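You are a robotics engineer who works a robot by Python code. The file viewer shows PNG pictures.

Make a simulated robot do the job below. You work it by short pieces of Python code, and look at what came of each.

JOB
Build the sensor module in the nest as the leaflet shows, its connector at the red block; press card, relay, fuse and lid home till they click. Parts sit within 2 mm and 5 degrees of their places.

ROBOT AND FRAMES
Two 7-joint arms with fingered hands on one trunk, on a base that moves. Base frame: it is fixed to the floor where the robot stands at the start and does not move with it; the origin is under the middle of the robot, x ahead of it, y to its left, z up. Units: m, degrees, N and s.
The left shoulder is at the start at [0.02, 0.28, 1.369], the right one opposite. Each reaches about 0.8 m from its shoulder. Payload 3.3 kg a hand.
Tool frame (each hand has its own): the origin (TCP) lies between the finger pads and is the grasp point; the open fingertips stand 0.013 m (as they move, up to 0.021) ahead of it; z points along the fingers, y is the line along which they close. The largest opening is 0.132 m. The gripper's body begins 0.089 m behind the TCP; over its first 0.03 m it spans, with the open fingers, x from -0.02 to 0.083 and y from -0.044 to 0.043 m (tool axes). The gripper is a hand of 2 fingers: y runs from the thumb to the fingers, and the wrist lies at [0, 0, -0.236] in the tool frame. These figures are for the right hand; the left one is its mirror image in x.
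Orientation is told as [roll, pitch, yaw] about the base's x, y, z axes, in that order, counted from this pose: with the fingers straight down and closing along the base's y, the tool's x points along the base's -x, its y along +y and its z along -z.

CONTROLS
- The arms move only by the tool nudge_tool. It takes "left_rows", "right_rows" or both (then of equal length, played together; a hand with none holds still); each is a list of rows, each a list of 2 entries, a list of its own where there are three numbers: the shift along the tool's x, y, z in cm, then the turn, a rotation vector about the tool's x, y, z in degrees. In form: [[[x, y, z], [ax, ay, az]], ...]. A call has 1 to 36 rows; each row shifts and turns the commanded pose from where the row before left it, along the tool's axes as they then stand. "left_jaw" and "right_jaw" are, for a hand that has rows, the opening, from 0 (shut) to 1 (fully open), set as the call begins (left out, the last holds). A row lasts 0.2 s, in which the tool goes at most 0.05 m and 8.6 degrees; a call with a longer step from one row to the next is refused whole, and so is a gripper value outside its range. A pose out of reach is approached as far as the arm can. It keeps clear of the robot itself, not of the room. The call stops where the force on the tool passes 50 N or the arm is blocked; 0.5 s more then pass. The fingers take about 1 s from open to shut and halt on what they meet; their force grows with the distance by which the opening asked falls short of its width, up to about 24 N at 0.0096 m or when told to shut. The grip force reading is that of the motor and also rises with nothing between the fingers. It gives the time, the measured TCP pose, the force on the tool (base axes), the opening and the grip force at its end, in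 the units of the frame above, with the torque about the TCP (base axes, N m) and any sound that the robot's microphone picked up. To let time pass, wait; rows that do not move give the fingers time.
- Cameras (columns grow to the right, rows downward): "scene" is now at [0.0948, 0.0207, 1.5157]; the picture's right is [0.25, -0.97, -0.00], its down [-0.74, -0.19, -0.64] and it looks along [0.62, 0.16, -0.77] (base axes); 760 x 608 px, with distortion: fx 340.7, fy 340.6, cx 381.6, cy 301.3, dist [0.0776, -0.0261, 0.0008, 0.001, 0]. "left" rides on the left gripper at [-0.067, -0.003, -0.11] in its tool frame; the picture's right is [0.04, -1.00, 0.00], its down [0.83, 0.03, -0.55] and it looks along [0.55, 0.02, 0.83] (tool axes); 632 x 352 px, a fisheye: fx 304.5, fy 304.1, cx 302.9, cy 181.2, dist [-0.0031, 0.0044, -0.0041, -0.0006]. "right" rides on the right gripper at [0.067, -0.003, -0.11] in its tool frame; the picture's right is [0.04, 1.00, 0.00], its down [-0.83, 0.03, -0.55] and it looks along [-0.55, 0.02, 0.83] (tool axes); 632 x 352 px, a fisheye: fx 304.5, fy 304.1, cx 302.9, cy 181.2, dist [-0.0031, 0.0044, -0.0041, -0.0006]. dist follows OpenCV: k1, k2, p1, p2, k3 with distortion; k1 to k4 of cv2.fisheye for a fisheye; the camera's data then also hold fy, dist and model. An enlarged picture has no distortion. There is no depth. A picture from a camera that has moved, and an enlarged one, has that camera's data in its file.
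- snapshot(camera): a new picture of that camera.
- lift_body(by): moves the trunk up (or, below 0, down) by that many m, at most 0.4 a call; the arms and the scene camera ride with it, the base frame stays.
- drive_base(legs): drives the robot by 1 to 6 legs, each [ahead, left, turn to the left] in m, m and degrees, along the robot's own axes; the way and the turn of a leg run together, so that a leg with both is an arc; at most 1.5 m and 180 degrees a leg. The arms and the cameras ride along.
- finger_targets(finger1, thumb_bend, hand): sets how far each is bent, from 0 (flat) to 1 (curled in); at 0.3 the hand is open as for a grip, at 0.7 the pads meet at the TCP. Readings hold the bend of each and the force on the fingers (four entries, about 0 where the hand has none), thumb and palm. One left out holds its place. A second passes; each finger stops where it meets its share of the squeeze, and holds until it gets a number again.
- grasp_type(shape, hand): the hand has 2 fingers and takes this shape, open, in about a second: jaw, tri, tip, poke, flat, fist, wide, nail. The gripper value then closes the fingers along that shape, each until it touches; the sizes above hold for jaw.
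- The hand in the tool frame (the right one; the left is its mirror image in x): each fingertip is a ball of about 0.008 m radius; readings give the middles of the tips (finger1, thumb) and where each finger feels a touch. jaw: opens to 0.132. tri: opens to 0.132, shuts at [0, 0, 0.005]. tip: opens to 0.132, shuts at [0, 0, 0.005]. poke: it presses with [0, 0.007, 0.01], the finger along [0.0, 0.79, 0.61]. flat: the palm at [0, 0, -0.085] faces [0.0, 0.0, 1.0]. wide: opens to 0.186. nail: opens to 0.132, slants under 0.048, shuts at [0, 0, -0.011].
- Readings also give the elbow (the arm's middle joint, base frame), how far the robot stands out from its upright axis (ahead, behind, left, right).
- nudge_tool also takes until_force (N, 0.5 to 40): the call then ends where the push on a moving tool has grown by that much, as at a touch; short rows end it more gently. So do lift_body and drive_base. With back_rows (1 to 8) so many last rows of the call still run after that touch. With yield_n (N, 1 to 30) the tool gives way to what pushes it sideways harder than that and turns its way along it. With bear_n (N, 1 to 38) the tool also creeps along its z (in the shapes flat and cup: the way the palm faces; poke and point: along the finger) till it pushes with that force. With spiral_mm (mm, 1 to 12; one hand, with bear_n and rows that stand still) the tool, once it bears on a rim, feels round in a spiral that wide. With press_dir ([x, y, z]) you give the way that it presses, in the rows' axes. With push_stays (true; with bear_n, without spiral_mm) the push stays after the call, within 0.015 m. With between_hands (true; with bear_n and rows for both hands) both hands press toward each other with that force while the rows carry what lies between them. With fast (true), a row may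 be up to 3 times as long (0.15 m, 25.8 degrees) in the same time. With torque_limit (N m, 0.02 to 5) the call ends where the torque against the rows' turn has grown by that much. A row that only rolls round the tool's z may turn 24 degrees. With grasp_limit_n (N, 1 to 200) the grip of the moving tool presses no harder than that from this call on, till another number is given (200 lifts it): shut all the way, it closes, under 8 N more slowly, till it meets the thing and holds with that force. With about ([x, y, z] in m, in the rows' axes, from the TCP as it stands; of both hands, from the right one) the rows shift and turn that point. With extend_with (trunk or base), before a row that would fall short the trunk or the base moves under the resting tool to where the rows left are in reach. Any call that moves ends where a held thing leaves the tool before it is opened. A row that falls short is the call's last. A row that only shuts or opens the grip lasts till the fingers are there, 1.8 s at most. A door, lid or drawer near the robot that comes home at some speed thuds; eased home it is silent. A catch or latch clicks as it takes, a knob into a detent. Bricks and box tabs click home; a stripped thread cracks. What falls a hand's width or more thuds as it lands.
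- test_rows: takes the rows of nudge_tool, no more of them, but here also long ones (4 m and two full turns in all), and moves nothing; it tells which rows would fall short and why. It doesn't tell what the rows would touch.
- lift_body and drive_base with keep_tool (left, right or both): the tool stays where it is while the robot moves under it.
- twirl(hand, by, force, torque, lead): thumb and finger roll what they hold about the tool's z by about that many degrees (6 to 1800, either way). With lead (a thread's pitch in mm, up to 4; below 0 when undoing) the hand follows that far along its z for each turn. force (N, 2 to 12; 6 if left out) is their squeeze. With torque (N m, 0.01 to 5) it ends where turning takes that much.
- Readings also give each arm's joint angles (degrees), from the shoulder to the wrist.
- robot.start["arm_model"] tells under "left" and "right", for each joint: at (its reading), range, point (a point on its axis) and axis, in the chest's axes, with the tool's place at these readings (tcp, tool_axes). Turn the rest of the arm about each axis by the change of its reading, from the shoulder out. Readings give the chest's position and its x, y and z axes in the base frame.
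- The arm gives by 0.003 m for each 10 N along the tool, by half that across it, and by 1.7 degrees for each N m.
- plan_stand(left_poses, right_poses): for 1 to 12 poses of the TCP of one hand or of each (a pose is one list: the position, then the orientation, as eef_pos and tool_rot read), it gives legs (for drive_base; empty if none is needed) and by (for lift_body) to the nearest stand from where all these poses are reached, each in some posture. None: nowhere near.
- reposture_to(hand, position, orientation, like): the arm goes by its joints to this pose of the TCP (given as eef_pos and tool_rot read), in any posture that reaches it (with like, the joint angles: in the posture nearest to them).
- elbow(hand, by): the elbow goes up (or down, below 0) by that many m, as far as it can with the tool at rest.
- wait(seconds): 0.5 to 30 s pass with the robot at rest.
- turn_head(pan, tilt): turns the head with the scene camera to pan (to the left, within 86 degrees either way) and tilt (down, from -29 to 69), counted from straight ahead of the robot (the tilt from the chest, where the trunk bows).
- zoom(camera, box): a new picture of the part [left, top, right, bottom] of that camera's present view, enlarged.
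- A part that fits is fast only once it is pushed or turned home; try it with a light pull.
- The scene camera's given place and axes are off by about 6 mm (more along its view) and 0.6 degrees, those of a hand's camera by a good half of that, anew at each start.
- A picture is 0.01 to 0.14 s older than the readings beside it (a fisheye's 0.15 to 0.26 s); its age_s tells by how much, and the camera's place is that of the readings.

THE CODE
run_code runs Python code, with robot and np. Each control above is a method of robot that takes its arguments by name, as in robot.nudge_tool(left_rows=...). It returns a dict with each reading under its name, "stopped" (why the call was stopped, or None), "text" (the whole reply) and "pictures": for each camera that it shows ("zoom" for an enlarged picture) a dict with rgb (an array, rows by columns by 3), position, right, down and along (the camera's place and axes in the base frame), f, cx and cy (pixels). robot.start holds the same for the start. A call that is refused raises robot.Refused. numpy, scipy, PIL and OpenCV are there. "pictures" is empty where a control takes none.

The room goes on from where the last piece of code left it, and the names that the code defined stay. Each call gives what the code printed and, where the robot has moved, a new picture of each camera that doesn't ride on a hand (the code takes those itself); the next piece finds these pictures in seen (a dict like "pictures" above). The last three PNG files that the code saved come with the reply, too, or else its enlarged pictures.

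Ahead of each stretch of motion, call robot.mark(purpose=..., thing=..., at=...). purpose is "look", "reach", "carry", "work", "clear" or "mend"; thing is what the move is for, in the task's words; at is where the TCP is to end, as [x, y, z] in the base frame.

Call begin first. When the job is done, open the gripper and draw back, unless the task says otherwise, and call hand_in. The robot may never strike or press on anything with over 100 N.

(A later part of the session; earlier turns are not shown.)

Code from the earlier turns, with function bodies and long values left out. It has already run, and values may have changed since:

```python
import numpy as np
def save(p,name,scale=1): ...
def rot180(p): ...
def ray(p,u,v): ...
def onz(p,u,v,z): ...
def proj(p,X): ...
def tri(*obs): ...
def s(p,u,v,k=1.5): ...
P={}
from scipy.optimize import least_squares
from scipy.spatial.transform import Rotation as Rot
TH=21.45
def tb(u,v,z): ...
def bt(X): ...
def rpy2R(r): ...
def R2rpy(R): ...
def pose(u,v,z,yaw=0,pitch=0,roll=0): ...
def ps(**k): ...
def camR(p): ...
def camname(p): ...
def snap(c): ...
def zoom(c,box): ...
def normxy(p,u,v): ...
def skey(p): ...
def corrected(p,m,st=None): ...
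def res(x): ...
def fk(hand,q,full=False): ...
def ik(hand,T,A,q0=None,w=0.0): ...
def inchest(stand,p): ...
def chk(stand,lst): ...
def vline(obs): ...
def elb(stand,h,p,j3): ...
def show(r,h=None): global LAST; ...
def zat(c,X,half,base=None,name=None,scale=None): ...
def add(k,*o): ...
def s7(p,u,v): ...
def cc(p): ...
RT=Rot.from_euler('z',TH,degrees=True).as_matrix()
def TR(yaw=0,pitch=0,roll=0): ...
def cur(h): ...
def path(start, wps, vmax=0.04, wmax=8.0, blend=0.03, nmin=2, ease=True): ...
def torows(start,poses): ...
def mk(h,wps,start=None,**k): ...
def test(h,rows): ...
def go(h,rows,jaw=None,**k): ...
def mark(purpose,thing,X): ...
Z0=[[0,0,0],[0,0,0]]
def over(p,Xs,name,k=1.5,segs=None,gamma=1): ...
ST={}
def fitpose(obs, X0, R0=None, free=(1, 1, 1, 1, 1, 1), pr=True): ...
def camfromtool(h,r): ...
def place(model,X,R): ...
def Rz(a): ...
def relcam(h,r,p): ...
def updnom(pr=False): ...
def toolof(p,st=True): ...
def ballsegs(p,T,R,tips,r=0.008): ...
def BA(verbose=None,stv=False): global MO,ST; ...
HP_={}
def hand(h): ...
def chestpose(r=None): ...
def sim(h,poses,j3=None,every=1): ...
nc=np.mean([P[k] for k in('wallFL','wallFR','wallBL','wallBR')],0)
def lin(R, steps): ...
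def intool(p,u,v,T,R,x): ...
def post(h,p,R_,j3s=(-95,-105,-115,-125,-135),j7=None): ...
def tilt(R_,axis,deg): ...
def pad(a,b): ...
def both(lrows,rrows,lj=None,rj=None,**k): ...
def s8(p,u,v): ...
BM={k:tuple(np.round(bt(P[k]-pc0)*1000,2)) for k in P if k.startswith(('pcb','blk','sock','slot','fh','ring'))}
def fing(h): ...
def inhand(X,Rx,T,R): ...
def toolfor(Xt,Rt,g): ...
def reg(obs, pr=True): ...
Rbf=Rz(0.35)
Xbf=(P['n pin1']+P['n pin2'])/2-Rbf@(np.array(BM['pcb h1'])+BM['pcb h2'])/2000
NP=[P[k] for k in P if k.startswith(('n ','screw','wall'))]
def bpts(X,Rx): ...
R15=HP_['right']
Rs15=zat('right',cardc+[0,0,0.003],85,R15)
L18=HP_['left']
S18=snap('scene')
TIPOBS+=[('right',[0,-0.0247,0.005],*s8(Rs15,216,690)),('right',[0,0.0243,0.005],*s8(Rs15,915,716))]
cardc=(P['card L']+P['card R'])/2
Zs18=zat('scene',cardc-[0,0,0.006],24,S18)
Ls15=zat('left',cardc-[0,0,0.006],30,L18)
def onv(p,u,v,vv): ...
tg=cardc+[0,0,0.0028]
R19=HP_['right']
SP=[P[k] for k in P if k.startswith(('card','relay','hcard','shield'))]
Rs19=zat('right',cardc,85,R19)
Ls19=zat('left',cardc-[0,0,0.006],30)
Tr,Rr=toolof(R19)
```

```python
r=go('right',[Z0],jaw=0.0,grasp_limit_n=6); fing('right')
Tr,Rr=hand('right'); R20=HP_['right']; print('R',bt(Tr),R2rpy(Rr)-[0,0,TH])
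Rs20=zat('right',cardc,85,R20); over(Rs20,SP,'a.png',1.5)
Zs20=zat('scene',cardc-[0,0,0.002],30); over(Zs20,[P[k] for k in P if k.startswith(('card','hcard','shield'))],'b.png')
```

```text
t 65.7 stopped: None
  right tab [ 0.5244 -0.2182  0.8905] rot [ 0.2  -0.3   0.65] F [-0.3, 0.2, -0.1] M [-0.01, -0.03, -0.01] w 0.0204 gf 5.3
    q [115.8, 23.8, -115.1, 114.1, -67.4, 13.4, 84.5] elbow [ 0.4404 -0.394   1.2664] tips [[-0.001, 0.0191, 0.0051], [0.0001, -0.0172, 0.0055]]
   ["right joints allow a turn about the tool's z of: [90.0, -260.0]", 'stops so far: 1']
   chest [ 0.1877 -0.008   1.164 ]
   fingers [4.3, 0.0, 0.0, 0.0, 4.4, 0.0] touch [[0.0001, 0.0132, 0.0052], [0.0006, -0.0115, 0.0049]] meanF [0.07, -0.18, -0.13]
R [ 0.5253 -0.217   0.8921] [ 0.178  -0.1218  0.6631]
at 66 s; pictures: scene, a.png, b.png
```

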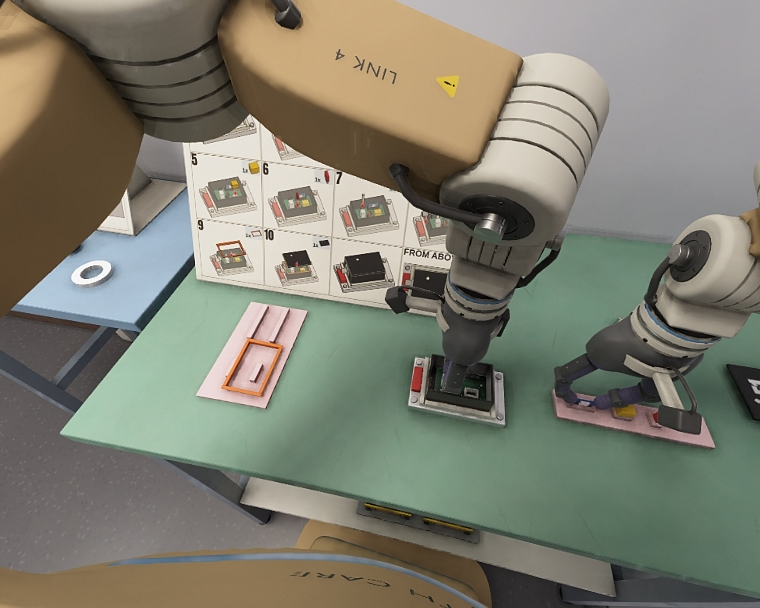

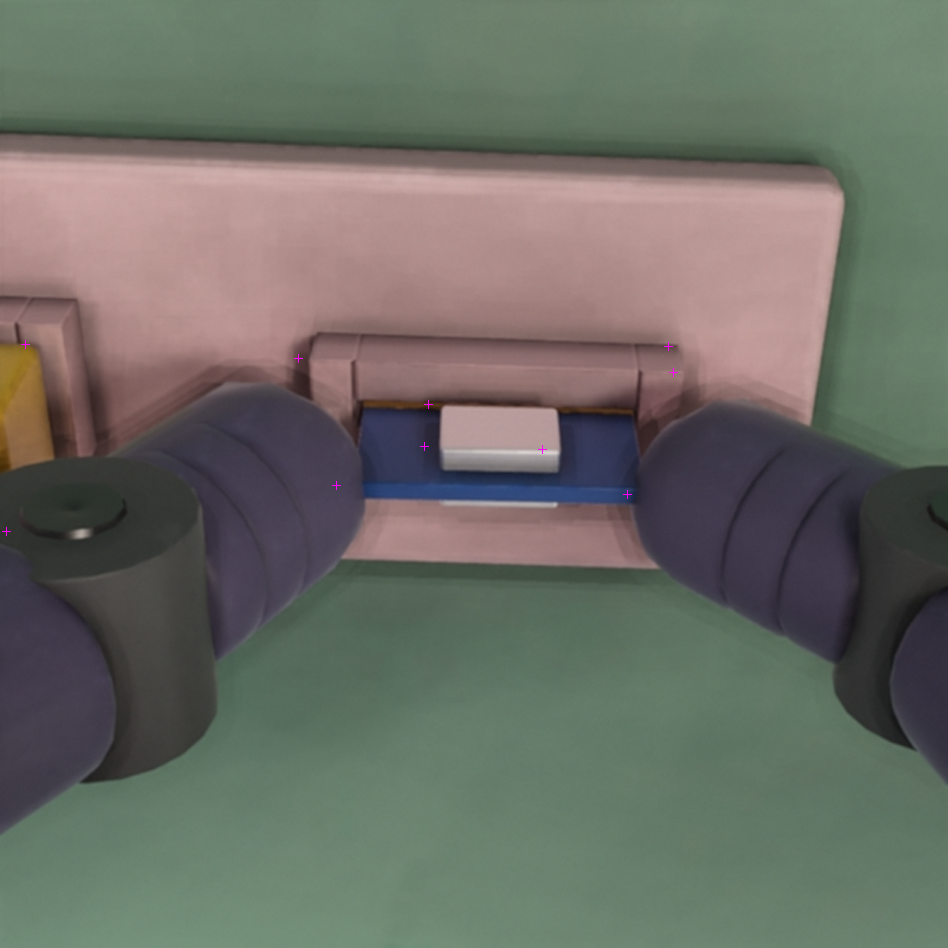

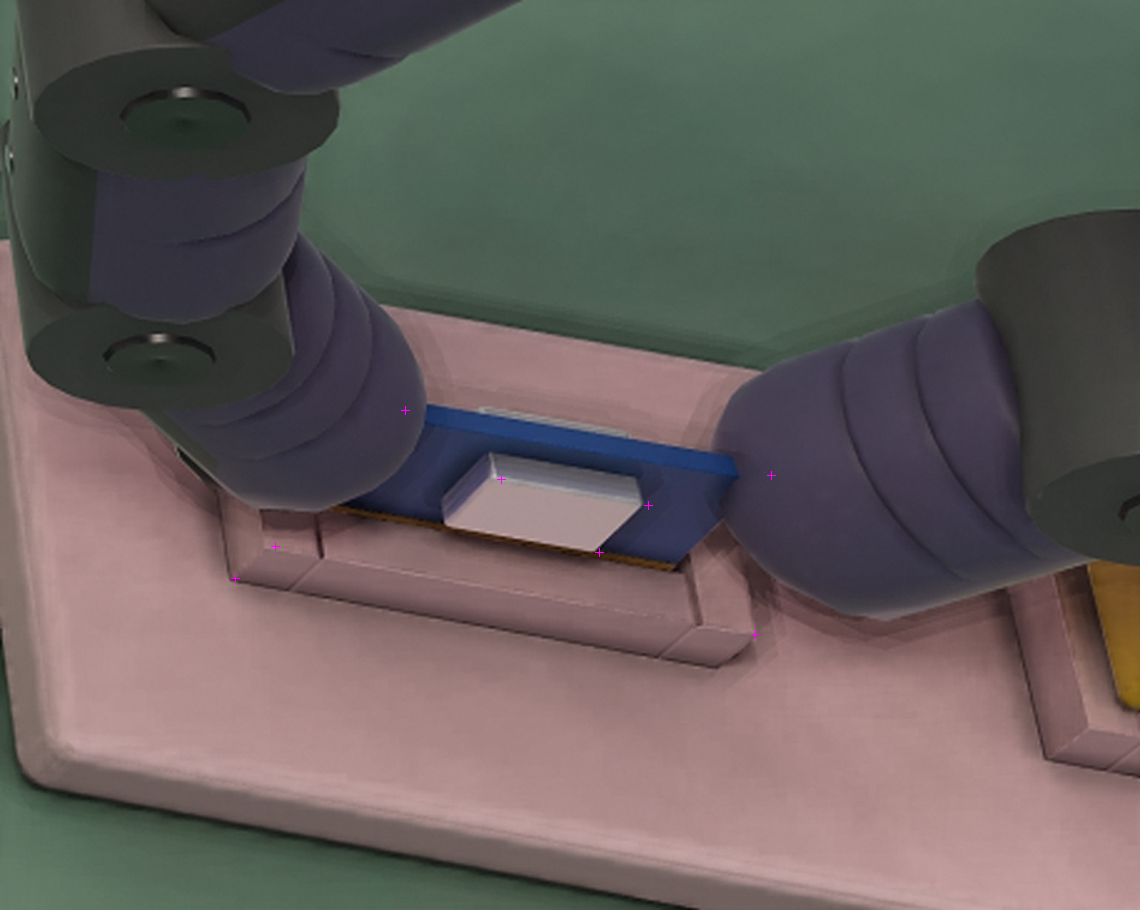

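```python
Tr=Tr+RT@[-0.0007,-0.00077,-0.00066]; Tl,Rl_=hand('left')
CH=0.0217
gc=inhand(tb(0.5246,-0.2170,0.8883-CH),Rz(0.5),Tr,Rr)
slot=Xbf+Rbf@np.array([14.55,-10.0,6])/1000; print(bt(slot))
Rc=tilt(Rz(0.35),[1,0,0],-8)
Tt,Rt=toolfor(slot+[0,0,0.009],Rc,gc); print(bt(Tt),R2rpy(Rt)-[0,0,TH])
rrows=[Z0]*3+mk('right',[(Tr+[0,0,0.02],Rr),(Tr+[0,0,0.055],Rr),(Tt+[0,0,0.026],Rt),(Tt,Rt)],start=(Tr,Rr),vmax=0.022,blend=[0,0.025,0.02])
lp=tb(0.527,0.14,0.985)
lrows=mk('left',[(Tl+[0,0,0.035],Rl_),(lp,TR(90))],start=(Tl,Rl_),blend=0.02)
a,b=pad(lrows,rrows); print(len(lrows),len(rrows),robot.test_rows(left_rows=a,right_rows=b)['text'][:100])
mark('carry','card',Tt-[0,0,0.011])
r=both(lrows,rrows); fing('right')
Tl,Rl_=hand('left'); Tr,Rr=hand('right'); print('R',bt(Tr),R2rpy(Rr)-[0,0,TH],'aim',bt(Tt))
S21=snap('scene'); L21=HP_['left']; R21=HP_['right']
CARD=[[(0,-12,0),(0,12,0),(0,12,21.7),(0,-12,21.7),(0,-12,0)]]
cs=place(CARD,Tr+Rr@gc[0],Rr@gc[1])
Zn21=zat('scene',nc+[0,0,0.012],52,S21); over(Zn21,NP+bpts(Xbf,Rbf),'a.png',gamma=0.8)
Ln21=zat('left',nc+[0,0,0.012],48,L21); over(Ln21,[],'b.png',1.8,gamma=0.8)
Rn21=zat('right',tb(0.517,-0.062,0.897),125,R21); over(Rn21,NP+bpts(Xbf,Rbf),'c.png',1.8,gamma=0.8,segs=cs)
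```

```text
[ 0.5273 -0.071   0.8885]
[ 0.5272 -0.0684  0.9222] [-7.8217 -0.0492  0.5251]
9 18 every row is in reach
left fingertips at the last pose, as now bent (base frame): [[0.432, 0.32, 0.9
t 70.5 stopped: None
  left tab [0.5289 0.1385 0.984 ] rot [-0.1   0.   89.95] F [0.6, 0.7, -0.2] M [0.01, -0.01, 0.0] w 0.0 gf 4.0
    q [130.3, 19.7, -110.6, 114.4, -68.8, 29.6, 7.0] elbow [0.4528 0.3354 1.3333] tips [[0.0001, 0.0068, 0.0061], [-0.0002, -0.0056, 0.0048]]
  right tab [ 0.5271 -0.0681  0.922 ] rot [-7.9  -0.2   0.65] F [-0.2, 0.2, 0.8] M [-0.02, 0.02, 0.0] w 0.0207 gf 2.9
    q [120.6, -12.3, -113.0, 87.8, -70.4, 29.4, 93.7] elbow [ 0.4446 -0.2106  1.2885] tips [[-0.001, 0.0191, 0.0051], [0.0001, -0.0179, 0.0046]]
   ["left joints allow a turn about the tool's z of: [180.0, -160.0]", "right joints allow a turn about the tool's z of: [80.0, -30.0]", 'stops so far: 1']
   chest [ 0.1889 -0.0046  1.1651]
   fingers [3.1, 0.0, 0.1, 0.0, 3.1, 0.1] touch [[0.0005, 0.0128, 0.005], [0.001, -0.0105, 0.0053]] meanF None
R [ 0.5279 -0.0675  0.923 ] [-7.918  -0.0854  0.5437] aim [ 0.5272 -0.0684  0.9222]
at 70 s; pictures: scene, a.png, b.png, c.png
```

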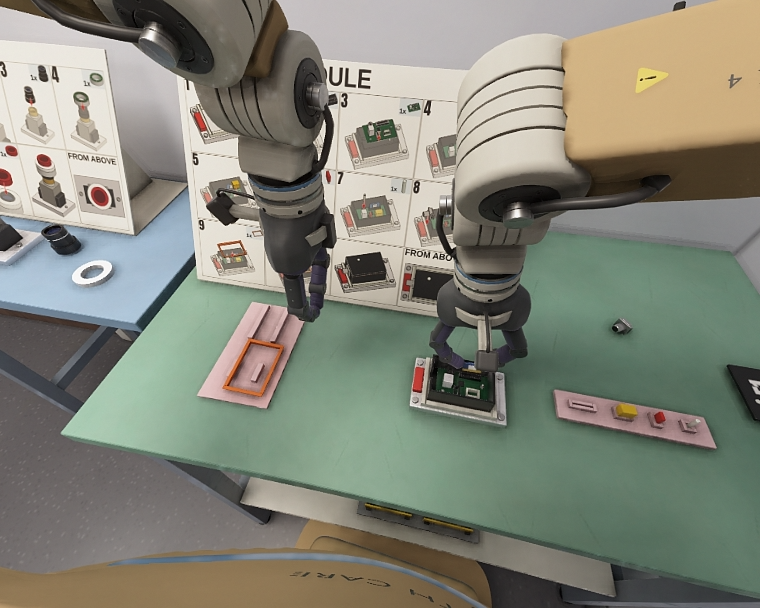

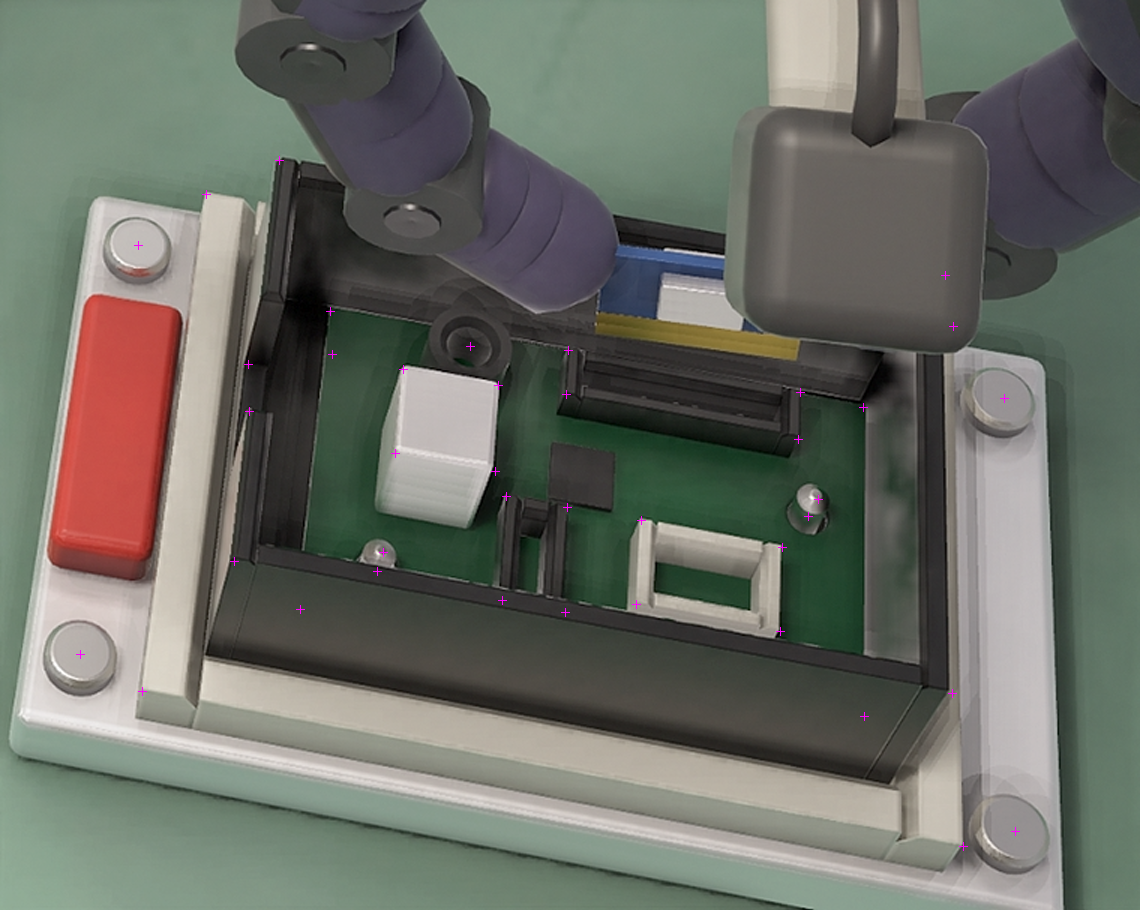

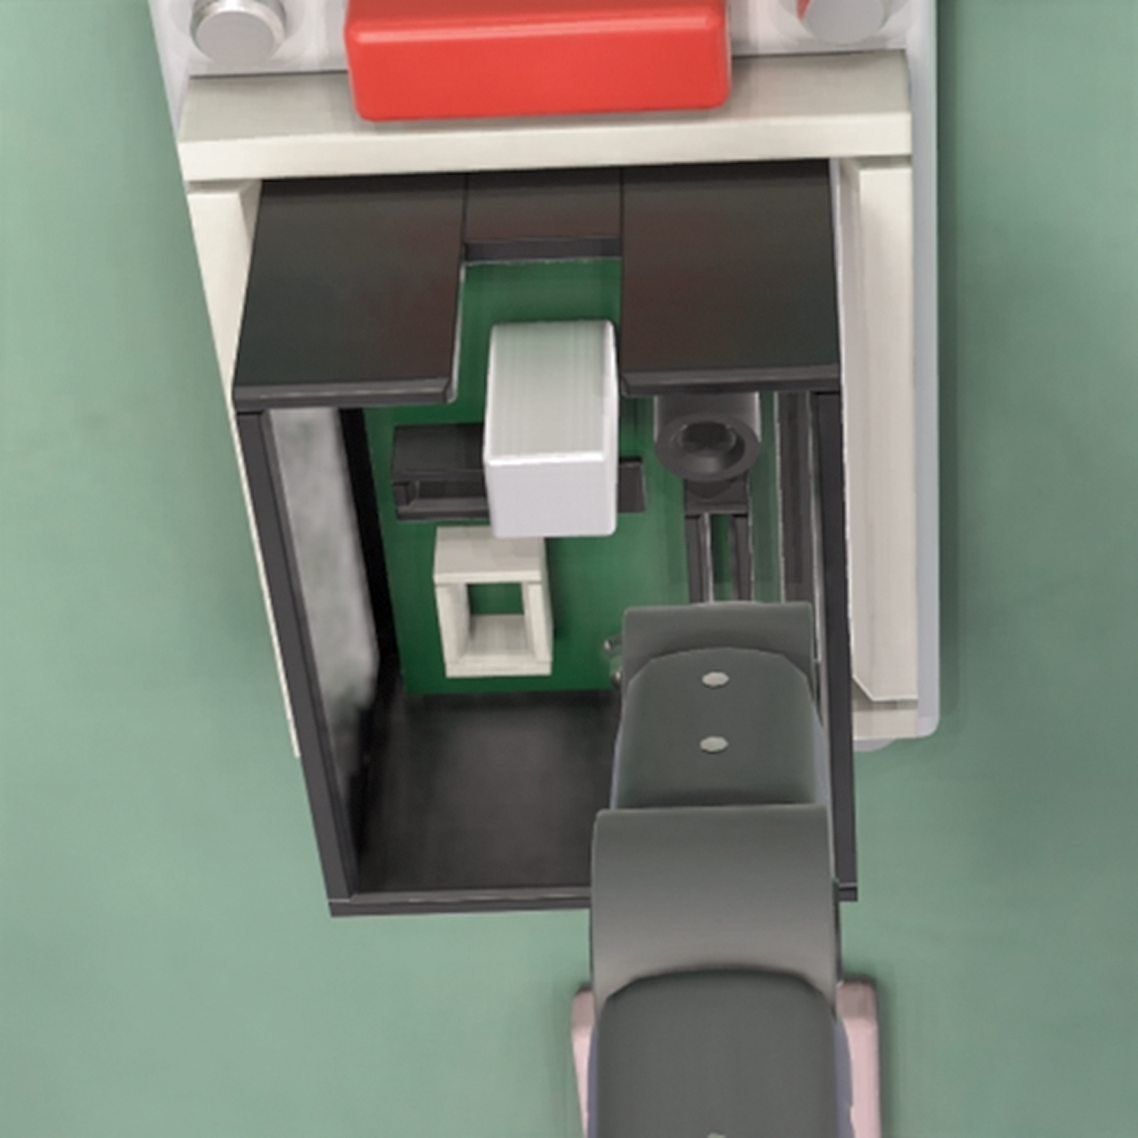

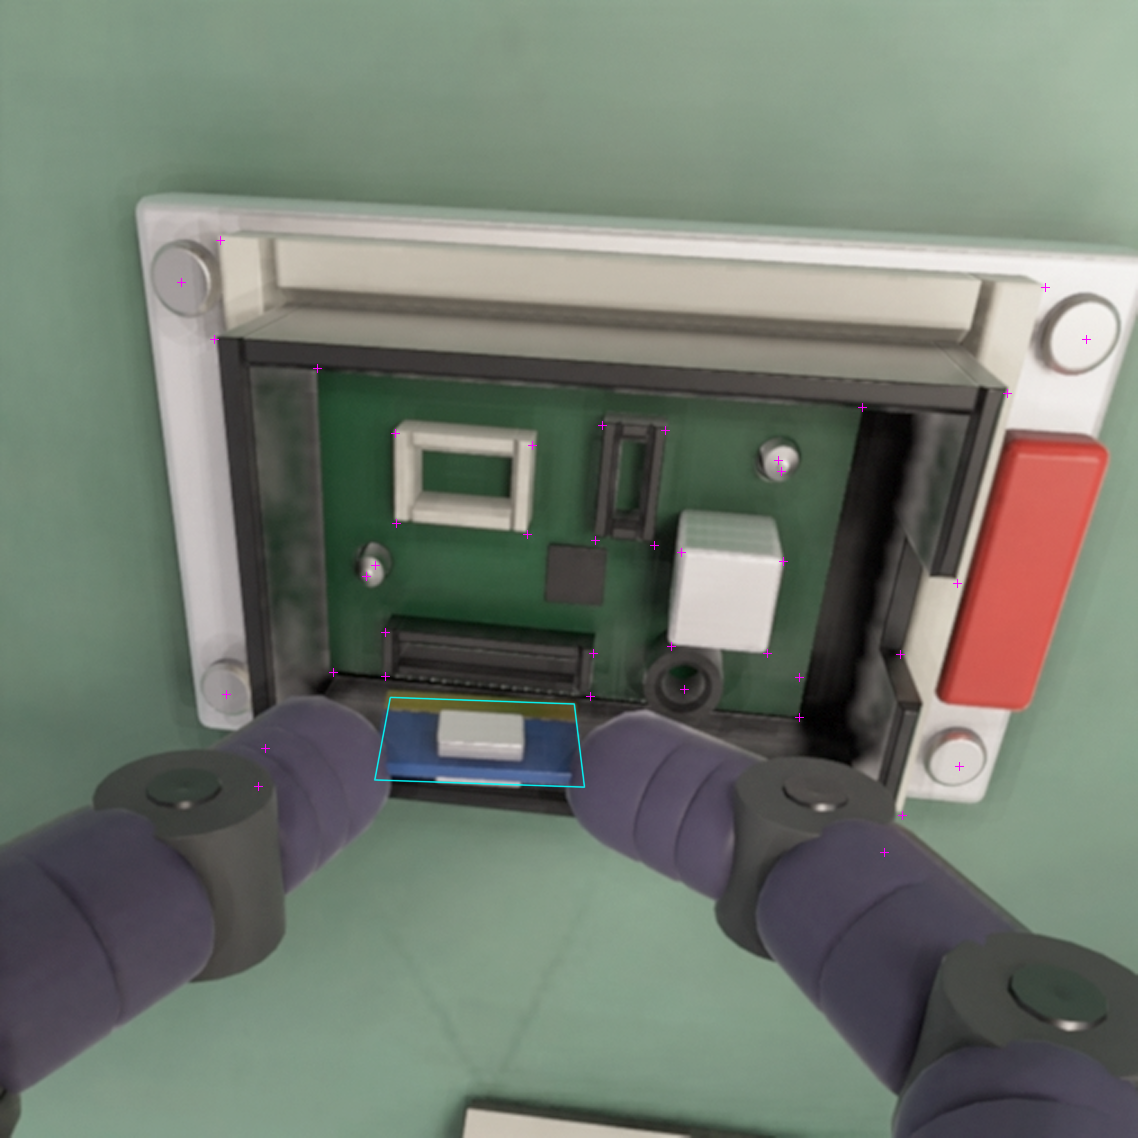

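```python
Rc21=zat('right',slot+[0,0,0.012],48,R21); over(Rc21,bpts(Xbf,Rbf),'a.png',1.8,gamma=0.7,segs=cs)
Zc21=zat('scene',slot+[0,0,0.012],22,S21); over(Zc21,bpts(Xbf,Rbf),'b.png',gamma=0.7,segs=cs)
```

```text
at 70 s; pictures: a.png, b.png
```

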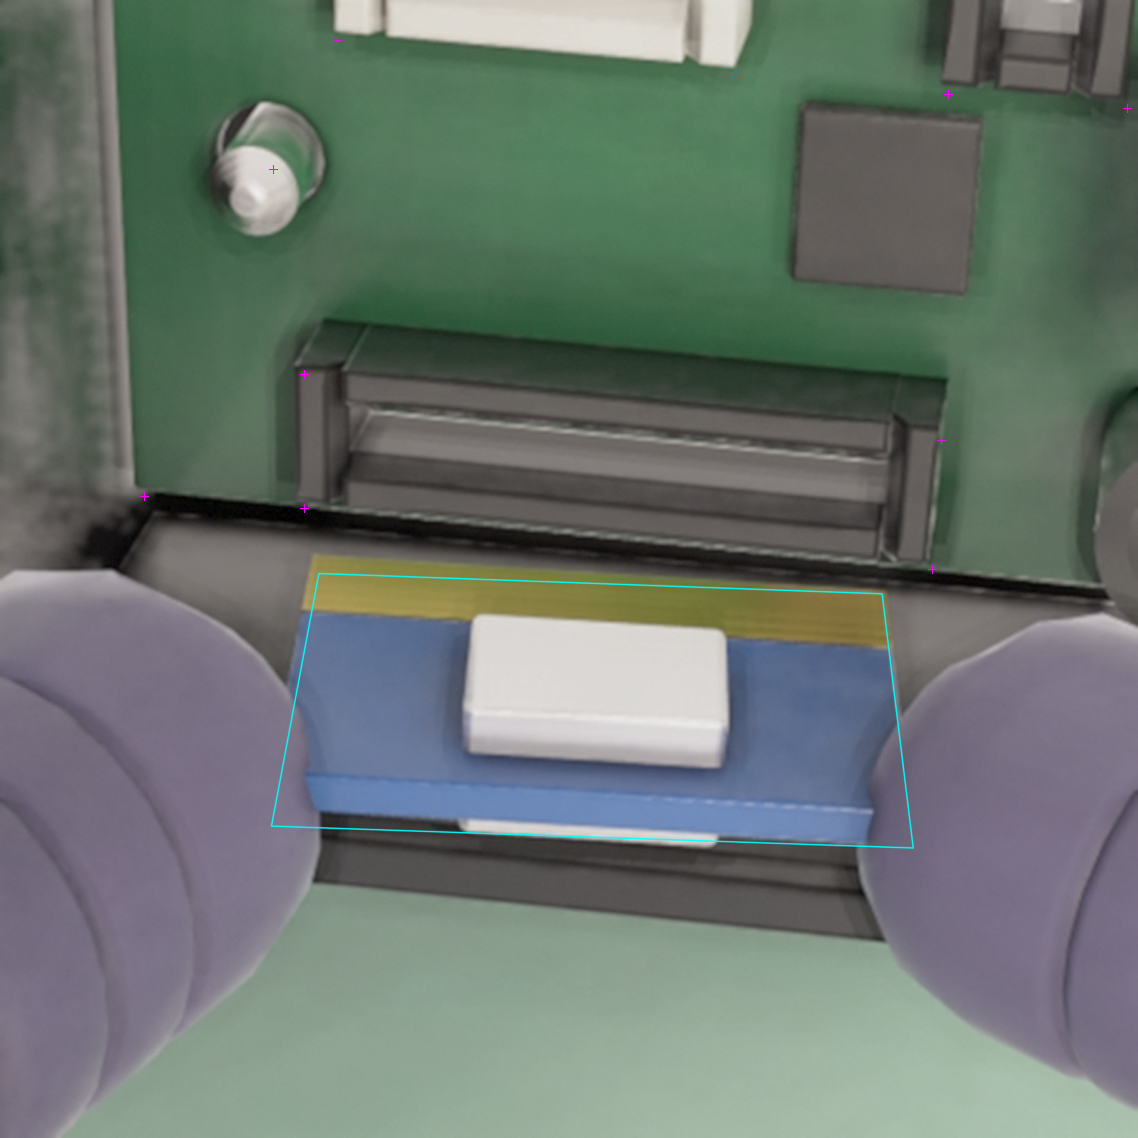

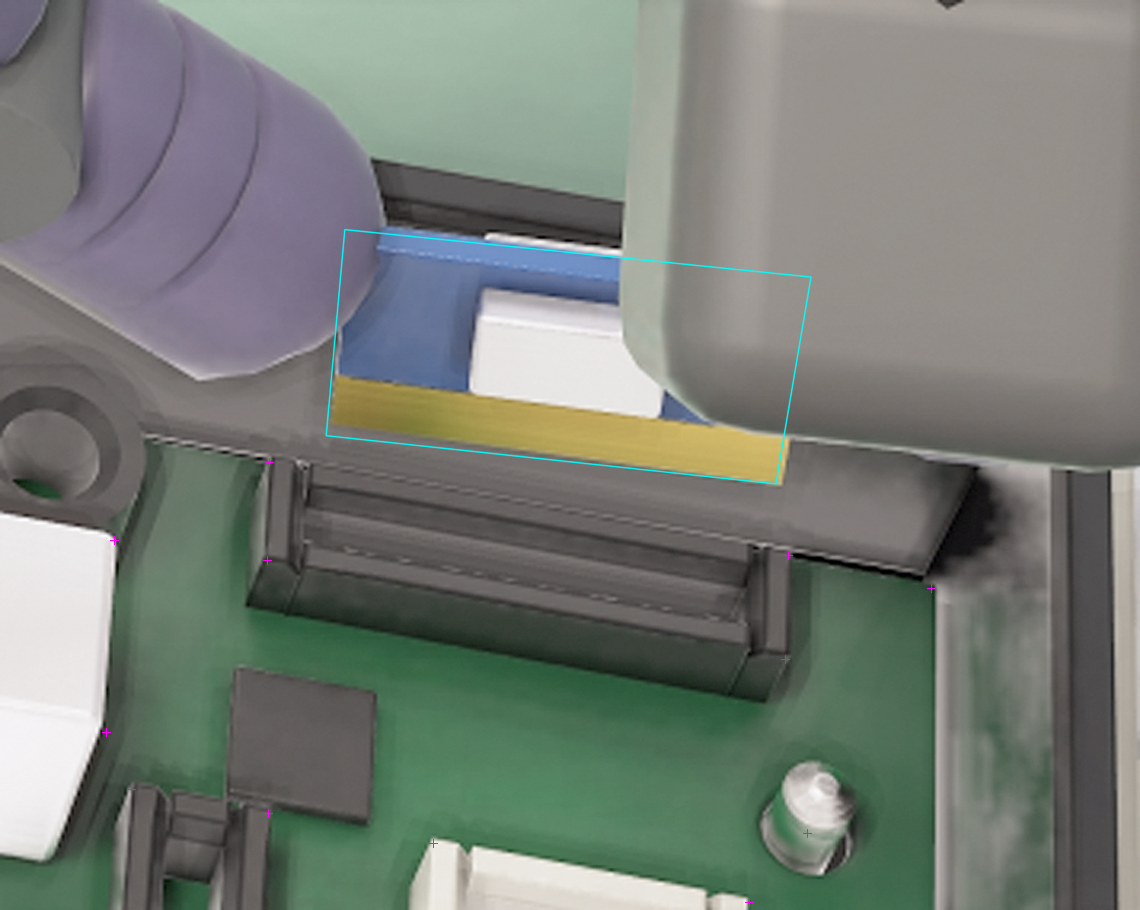

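```python
reg([('screwFL',*s(Zn21,79,653)),('screwFR',*s(Zn21,1013,830)),('screwBR',*s(Zn21,1002,397)),('screwBL',*s(Zn21,137,245)),('wallBL',*s(Zn21,204,194)),('wallFL',*s(Zn21,140,690)),('wallFR',*s(Zn21,961,845))])
reg([('screwFL',*s8(Rn21,1084,333)),('screwFR',*s8(Rn21,180,279)),('screwBL',*s8(Rn21,958,760)),('screwBR',*s8(Rn21,225,691)),('wallFL',*s8(Rn21,1042,281)),('wallFR',*s8(Rn21,219,236))])
reg([('screwFL',*s8(Ln21,237,33)),('wallFL',*s8(Ln21,179,141)),('wallBL',*s8(Ln21,912,114)),('wallFR',*s8(Ln21,298,756)),('wallBR',*s8(Ln21,918,737))])
oR=[(BM['pcb BR'],*s8(Rc21,135,486)),(BM['sock BR'],*s8(Rc21,335,32)),(BM['sock BL'],*s8(Rc21,736,67)),(BM['slot FR'],*s8(Rc21,297,366)),(BM['slot BR'],*s8(Rc21,299,498)),(BM['slot FL'],*s8(Rc21,938,427)),(BM['slot BL'],*s8(Rc21,927,560)),(BM['sock FR'],*s8(Rn21,394,430)),(BM['ring'],*s8(Rn21,683,685)),(BM['blk BL'],*s8(Rn21,769,653)),(BM['blk FL'],*s8(Rn21,783,558)),(BM['pcb BL'],*s8(Rn21,799,714))]
oS=[(BM['pcb BL'],*s(Zn21,329,308)),(BM['pcb BR'],*s(Zn21,864,404)),(BM['sock BL'],*s(Zn21,640,518)),(BM['sock BR'],*s(Zn21,781,545)),(BM['ring'],*s(Zn21,468,343)),(BM['slot BL'],*s(Zc21,269,456)),(BM['slot FR'],*s(Zc21,789,655))]
oL=[(BM['sock FR'],*s8(Ln21,446,676)),(BM['sock BR'],*s8(Ln21,552,673)),(BM['ring'],*s8(Ln21,709,446)),(BM['blk BR'],*s8(Ln21,616,537)),(BM['blk FR'],*s8(Ln21,493,538)),(BM['pcb FR'],*s8(Ln21,404,694))]
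Xb,Rb_=fitpose(oR+oS+oL,Xbf)
slot=Xb+Rb_@np.array([14.55,-10.0,6])/1000; print('slot',bt(slot)*1000)
for k,o in (('gL',[s8(Rs15,717,518),s(Zs18,292,481),s8(Rs19,755,509)]),('gR',[s8(Rs15,424,512),s(Zs18,738,561),s8(Rs19,427,501)]),('tFL',[s8(Rs15,721,586),s(Zs18,398,381),s8(Rs19,763,599)]),('tFR',[s8(Rs15,413,578),s(Zs18,853,460),s8(Rs19,415,590)]),('sTR',[s8(Rs15,505,545),s(Zs18,701,486),s8(Rs19,518,548)]),('sBR',[s8(Rs15,509,506),s(Zs18,641,547),s8(Rs19,523,498)]),('sTL',[s8(Rs15,633,548),s(Zs18,516,455),s8(Rs19,663,552)]),('sBL',[s8(Rs15,631,508),s(Zs18,454,514),s8(Rs19,661,503)])):
    if skey(Zs18) not in ST: reg([('card L',*s(Zs18,396,368)),('card R',*s(Zs18,851,448)),('hcard FR',*s(Zs18,833,649)),('hcard FLb',*s(Zs18,180,579))])
    X,e=tri(*[(cc(p),u,v) for p,u,v in o]); print(k,np.round(bt(X-cardc)*1000,2),e)
```

```text
reg scene [-0.17 -0.2   0.22] [ 0.  -0.2 -0.1] res [0.06 0.02 0.05 0.11 0.12 0.08 0.01]
reg right [0.51 0.18 0.54] [ 0.6  0.  -1.3] res [0.09 0.12 0.13 0.11 0.1  0.09]
reg left [-0.04 -0.42 -1.95] [2.5 1.  0.4] res [0.43 0.14 0.16 0.26 0.14]
pose tab [512.8 -61.1 882.9] rpy [-0.42 -0.38 -0.06] res [0.06 0.2  0.18 0.18 0.03 0.13 0.03 0.24 0.17 0.54 0.16 0.28 0.13 0.09 0.22 0.14 0.08 0.12 0.34 0.3  0.28 0.12 0.32 0.41 0.35]
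slot [527.2932 -71.0751 889.1125]
reg scene [ 0.07 -0.09 -0.13] [ 0.  -0.1 -0. ] res [0.09 0.05 0.06 0.13]
gL [ -0.8   12.02 -13.3 ] [0.1, 0.0, 0.0]
gR [  0.07 -12.33 -14.24] [0.1, 0.1, 0.1]
tFL [-0.8  11.82 -0.03] [0.0, 0.0, 0.1]
tFR [ -0.56 -11.83   0.18] [0.1, 0.1, 0.1]
sTR [-2.27 -5.   -2.89] [0.0, 0.1, 0.1]
sBR [ -2.43  -5.06 -10.29] [0.1, 0.1, 0.0]
sTL [-2.69  4.94 -2.41] [0.0, 0.0, 0.1]
sBL [ -2.59   4.86 -10.27] [0.0, 0.0, 0.1]
at 70 s; pictures: none, as the robot has not moved
```

```python
def fitgen(obs,X0,R0,extra0,model,prior=None,pr=True):
    RY=[ray(cc(p),u,v) for _,p,u,v in obs]; SG=[0.06 if p['cam']!='scene' else 0.12 for _,p,u,v in obs]
    def un(x): return X0+RT@x[:3]/1000,RT@Rot.from_rotvec(x[3:6],degrees=True).as_matrix()@RT.T@R0
    def f(x):
        X,R=un(x); M=model(x[6:]); r=[]
        for (k,p,u,v),(o,d),sg in zip(obs,RY,SG):
            w=X+R@np.array(M[k])/1000-o; L=np.linalg.norm(w); r+=list((w/L-d)*L*1000/sg)
        if prior: r+=list(prior(X,R,x[6:]))
        return np.array(r)
    so=least_squares(f,np.concatenate([np.zeros(6),extra0])); X,R=un(so.x); sd=np.sqrt(np.diag(np.linalg.inv(so.jac.T@so.jac)))
    if pr: print('pose',np.round(bt(X)*1000,2),'rpy',np.round(Rot.from_matrix(RT.T@R).as_euler('xyz',degrees=True),2),'extra',np.round(so.x[6:],2),'sd',np.round(sd,2),'\n  res',np.round(np.linalg.norm(so.fun[:3*len(obs)].reshape(-1,3),axis=1)*SG,2))
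    return X,R,so.x[6:]
def cardM(e):
    H,W,G,st,sb=e
    return dict(bL=(-.8,W,-H),bR=(-.8,-W,-H),gL=(-.8,W,-G),gR=(-.8,-W,-G),sTL=(-2.45,4.95,-st),sTR=(-2.45,-4.95,-st),sBL=(-2.45,4.95,-sb),sBR=(-2.45,-4.95,-sb))
Tr,Rr=toolof(R21)
def cprior(X,R,e):
    t=Rr.T@(X-Tr)*1000; return [(e[1]-11.95)/0.06,(e[2]-13.6)/0.4,(e[3]-2.7)/0.3,(e[4]-10.3)/0.3,t[0]/0.4,(t[2]-3.3)/0.8]
ob=[('bR',*s8(Rc21,314,554)),('bL',*s8(Rc21,884,586)),('gR',*s8(Rc21,302,609)),('gL',*s8(Rc21,891,647)),('sTR',*s8(Rc21,464,709)),('sTL',*s8(Rc21,729,724)),('sBR',*s8(Rc21,471,614)),('sBL',*s8(Rc21,727,628)),
    ('bL',*s(Zc21,332,421)),('bR',*s(Zc21,781,486)),('gL',*s(Zc21,336,376)),('sTL',*s(Zc21,477,316)),('sBL',*s(Zc21,469,394)),('sBR',*s(Zc21,661,420))]
Xc,Rc_,e=fitgen(ob,Tr+Rr@np.array([0,0.0007,0.003]),Rc,[18,11.95,13.6,2.7,10.3],cardM,cprior)
CH=e[0]/1000; gc=inhand(Xc+Rc_@[0,0,-CH],Rc_,Tr,Rr)
print('tool',bt(Tr)*1000,'top in tool',Rr.T@(Xc-Tr)*1000,'bottom',bt(Xc+Rc_@[0,0,-CH])*1000,'slot',bt(slot)*1000)
```

```text
pose [527.49 -67.15 920.23] rpy [-8.16  1.12 -1.45] extra [18.18 11.86 13.07  2.79 10.52] sd [0.23 0.06 0.35 0.18 0.97 0.21 0.39 0.03 0.26 0.25 0.2 ] 
  res [0.14 0.06 0.05 0.12 0.05 0.11 0.06 0.16 0.31 0.48 0.35 0.39 0.44 0.58]
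tool [528.4442 -67.3254 923.5762] top in tool [0.9625 0.6368 3.292 ] bottom [527.0703 -69.7268 902.2302] slot [527.2932 -71.0751 889.1125]
at 70 s; pictures: none, as the robot has not moved
```

```python
Rc=Rz(0.0)@Rot.from_euler('xy',[-8,0.6],degrees=True).as_matrix()
Tt,Rt=toolfor(slot+RT@[0,-0.0002,0.0037],Rc,gc); print(bt(Tt),R2rpy(Rt)-[0,0,TH])
r=go('right',mk('right',[(Tt,Rt)],start=(Tr,Rr),vmax=0.004),until_force=2.5); fing('right')
Tr,Rr=hand('right'); R22=HP_['right']; S22=snap('scene'); print('R',bt(Tr),R2rpy(Rr)-[0,0,TH])
CARD=[[(-.8,-12,18.2),(-.8,-12,0),(-.8,12,0),(-.8,12,18.2)]]; cs=place(CARD,Tr+Rr@gc[0],Rr@gc[1])
Rc22=zat('right',slot+[0,0,0.006],52,R22); over(Rc22,bpts(Xb,Rb_),'a.png',1.8,gamma=0.7,segs=cs)
Zc22=zat('scene',slot+[0,0,0.006],24,S22); over(Zc22,bpts(Xb,Rb_),'b.png',gamma=0.7)
Lc22=zat('left',slot+[0,0,0.003],25); over(Lc22,[],'c.png',gamma=0.7)
```

```text
[ 0.5284 -0.0689  0.9142] [-7.7406 -0.6169  1.9142]
t 71.8 stopped: None
  right tab [ 0.5276 -0.0693  0.913 ] rot [-7.9  -0.5   1.65] F [0.7, 0.5, 0.3] M [-0.01, -0.01, -0.02] w 0.0207 gf 3.1
    q [119.4, -12.0, -113.4, 89.0, -69.7, 27.3, 93.8] elbow [ 0.4464 -0.2166  1.2844] tips [[-0.001, 0.0191, 0.0051], [0.0001, -0.0179, 0.0046]]
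   ["right joints allow a turn about the tool's z of: [80.0, -40.0]", 'stops so far: 1']
   chest [ 0.1889 -0.0046  1.1651]
   fingers [3.1, 0.0, 0.0, 0.0, 3.1, 0.0] touch [[-0.0001, 0.0127, 0.0059], [0.001, -0.0102, 0.0054]] meanF None
R [ 0.5273 -0.07    0.9133] [-7.8749 -0.3859  1.6171]
at 72 s; pictures: scene, a.png, b.png, c.png
```

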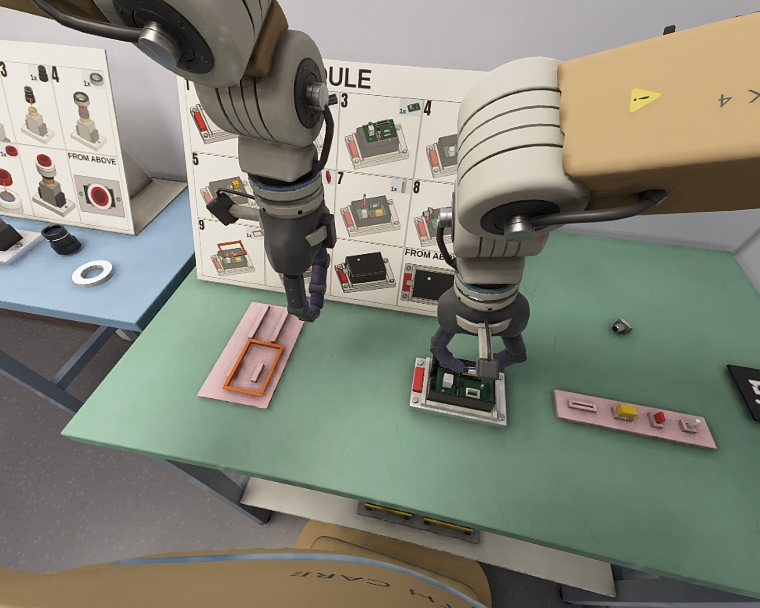

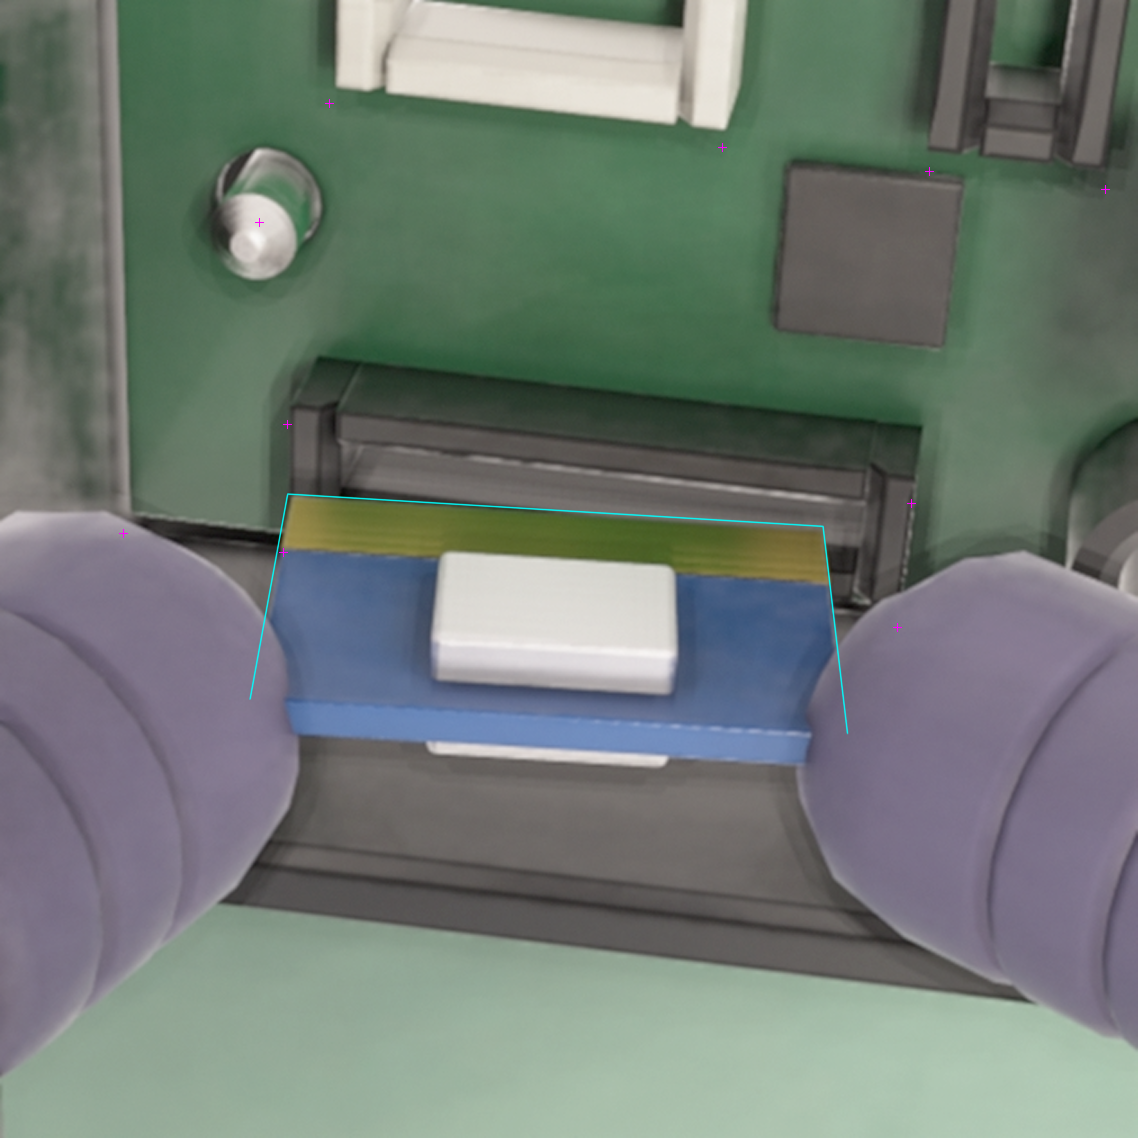

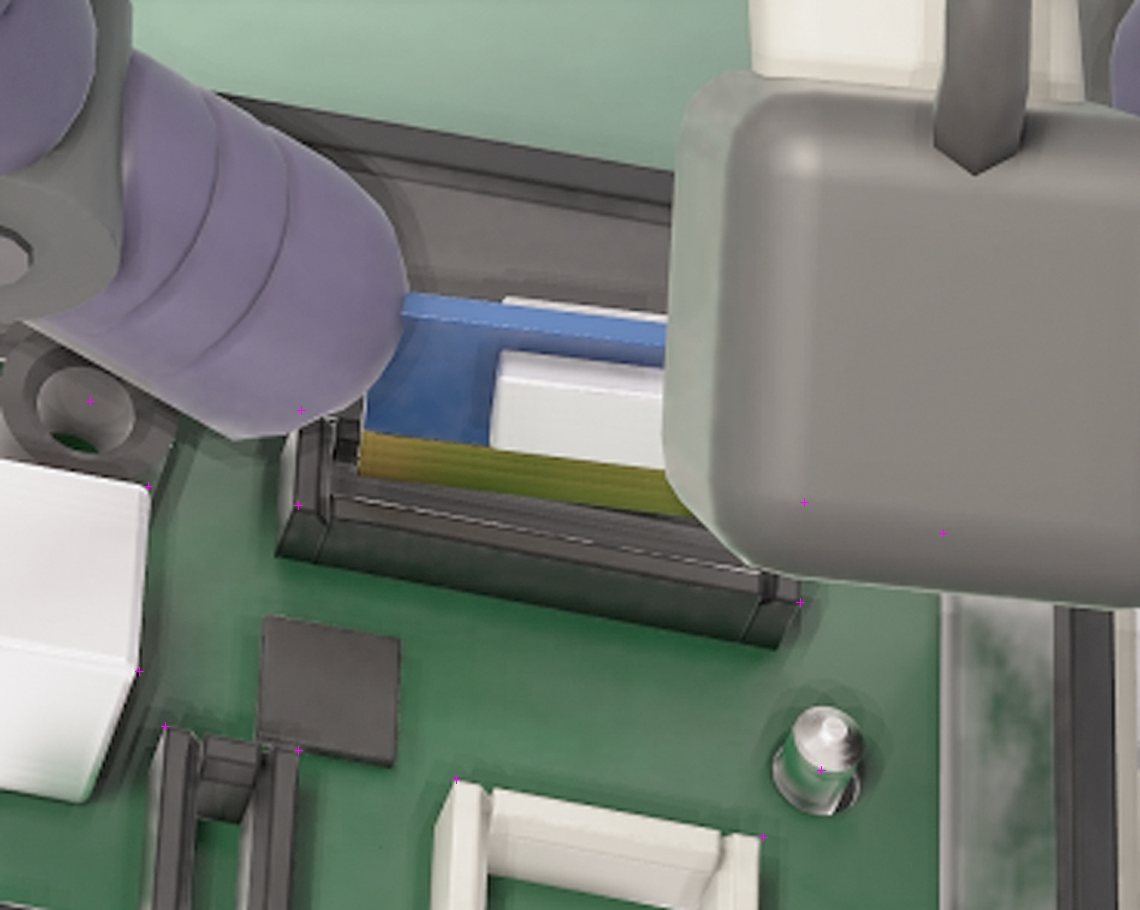

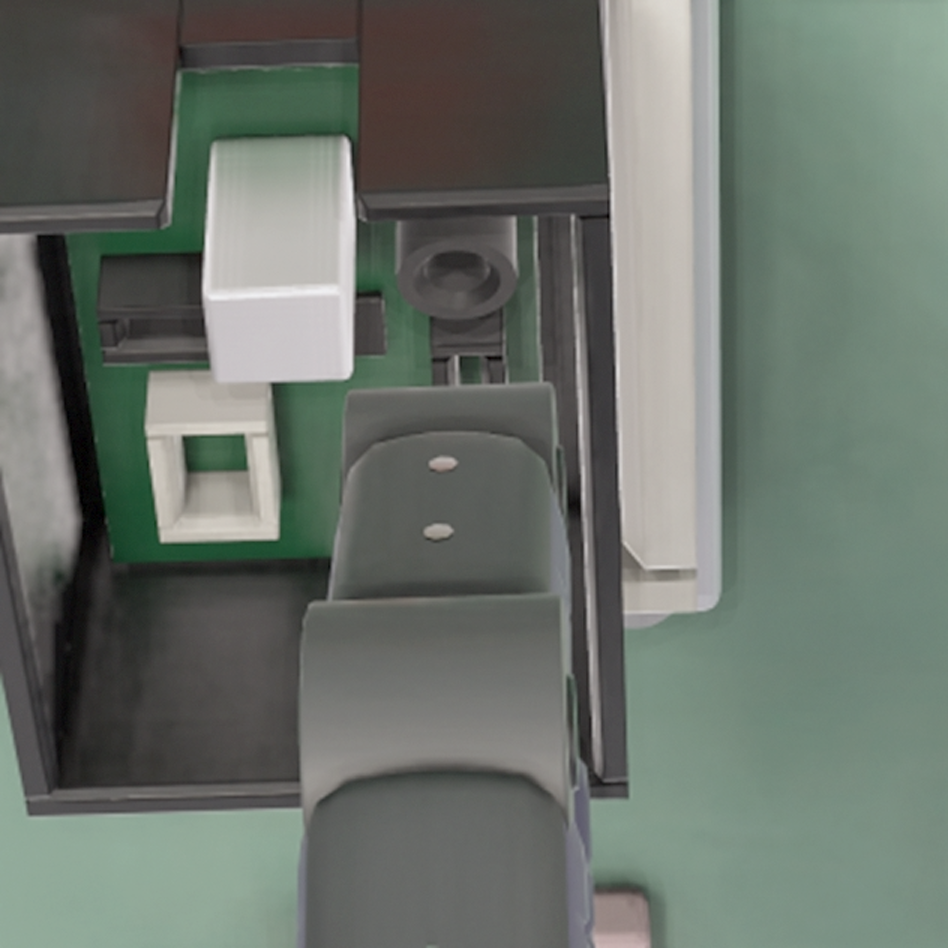

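```python
def W(k): return Xb+Rb_@np.array(BM[k])/1000
reg([(W('pcb BR'),*s8(Rc22,131,513)),(W('sock BR'),*s8(Rc22,336,86)),(W('sock BL'),*s8(Rc22,725,129)),(W('slot FR'),*s8(Rc22,292,404)),(W('slot FL'),*s8(Rc22,916,479)),(W('slot BL'),*s8(Rc22,904,603)),(W('fh BR'),*s8(Rc22,929,149)),(W('fh BL'),*s8(Rc22,1104,165))])
Tr,Rr=toolof(R22); b=Tr+Rr@gc[0]; print('tool',bt(Tr)*1000,'bottom - slot',bt(b-slot)*1000, Rot.from_matrix(RT.T@Rr@gc[1]).as_euler('xyz',degrees=True))
print('knuckle',onv(*s(Lc22,448,390),-0.030),'slot mid',onv(*s(Lc22,469,356),-0.0586),'ring',onv(*s(Lc22,457,276),-0.0442),bt(W('ring'))*1000)
```

```text
reg right [0.43 0.02 1.26] [ 0.3 -0.3 -0.7] res [0.04 0.14 0.14 0.06 0.15 0.18 0.12 0.15]
tool [527.7651 -69.9783 914.5643] bottom - slot [-0.7396 -1.3202  4.0977] [-8.1344  0.8048 -0.3425]
knuckle [526.34 -30.   915.52] slot mid [527.39 -58.6  890.33] ring [526.8  -44.2  893.15] [526.9046 -44.1442 891.8232]
at 72 s; pictures: none, as the robot has not moved
```

```python
r=go('right',lin(Rr,[(0.5,0.7,-0.6),(0.3,0.55,-0.9)]),until_force=2); fing('right')
Tr,Rr=hand('right'); R23=HP_['right']; print('R',bt(Tr),R2rpy(Rr)-[0,0,TH])
cs=place(CARD,Tr+Rr@gc[0],Rr@gc[1])
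Rc23=zat('right',slot+[0,0,0.006],52,R23); over(Rc23,bpts(Xb,Rb_),'a.png',1.8,gamma=0.7,segs=cs)
```

```text
t 72.6 stopped: None
  right tab [ 0.5278 -0.0694  0.9113] rot [-7.9  -0.6   1.65] F [-0.4, -0.3, 0.6] M [0.0, 0.0, 0.0] w 0.0207 gf 3.4
    q [119.2, -12.3, -113.7, 88.6, -69.6, 27.2, 93.6] elbow [ 0.447  -0.2131  1.2865] tips [[-0.001, 0.0191, 0.0051], [0.0001, -0.0179, 0.0046]]
   ["right joints allow a turn about the tool's z of: [80.0, -40.0]", 'stops so far: 1']
   chest [ 0.1889 -0.0045  1.1651]
   fingers [3.1, 0.1, 0.1, 0.0, 3.1, 0.0] touch [[0.0006, 0.0124, 0.0049], [0.0014, -0.0113, 0.0056]] meanF None
R [ 0.5292 -0.0673  0.9123] [-7.7557 -0.4685  1.5982]
at 73 s; pictures: scene, a.png
```

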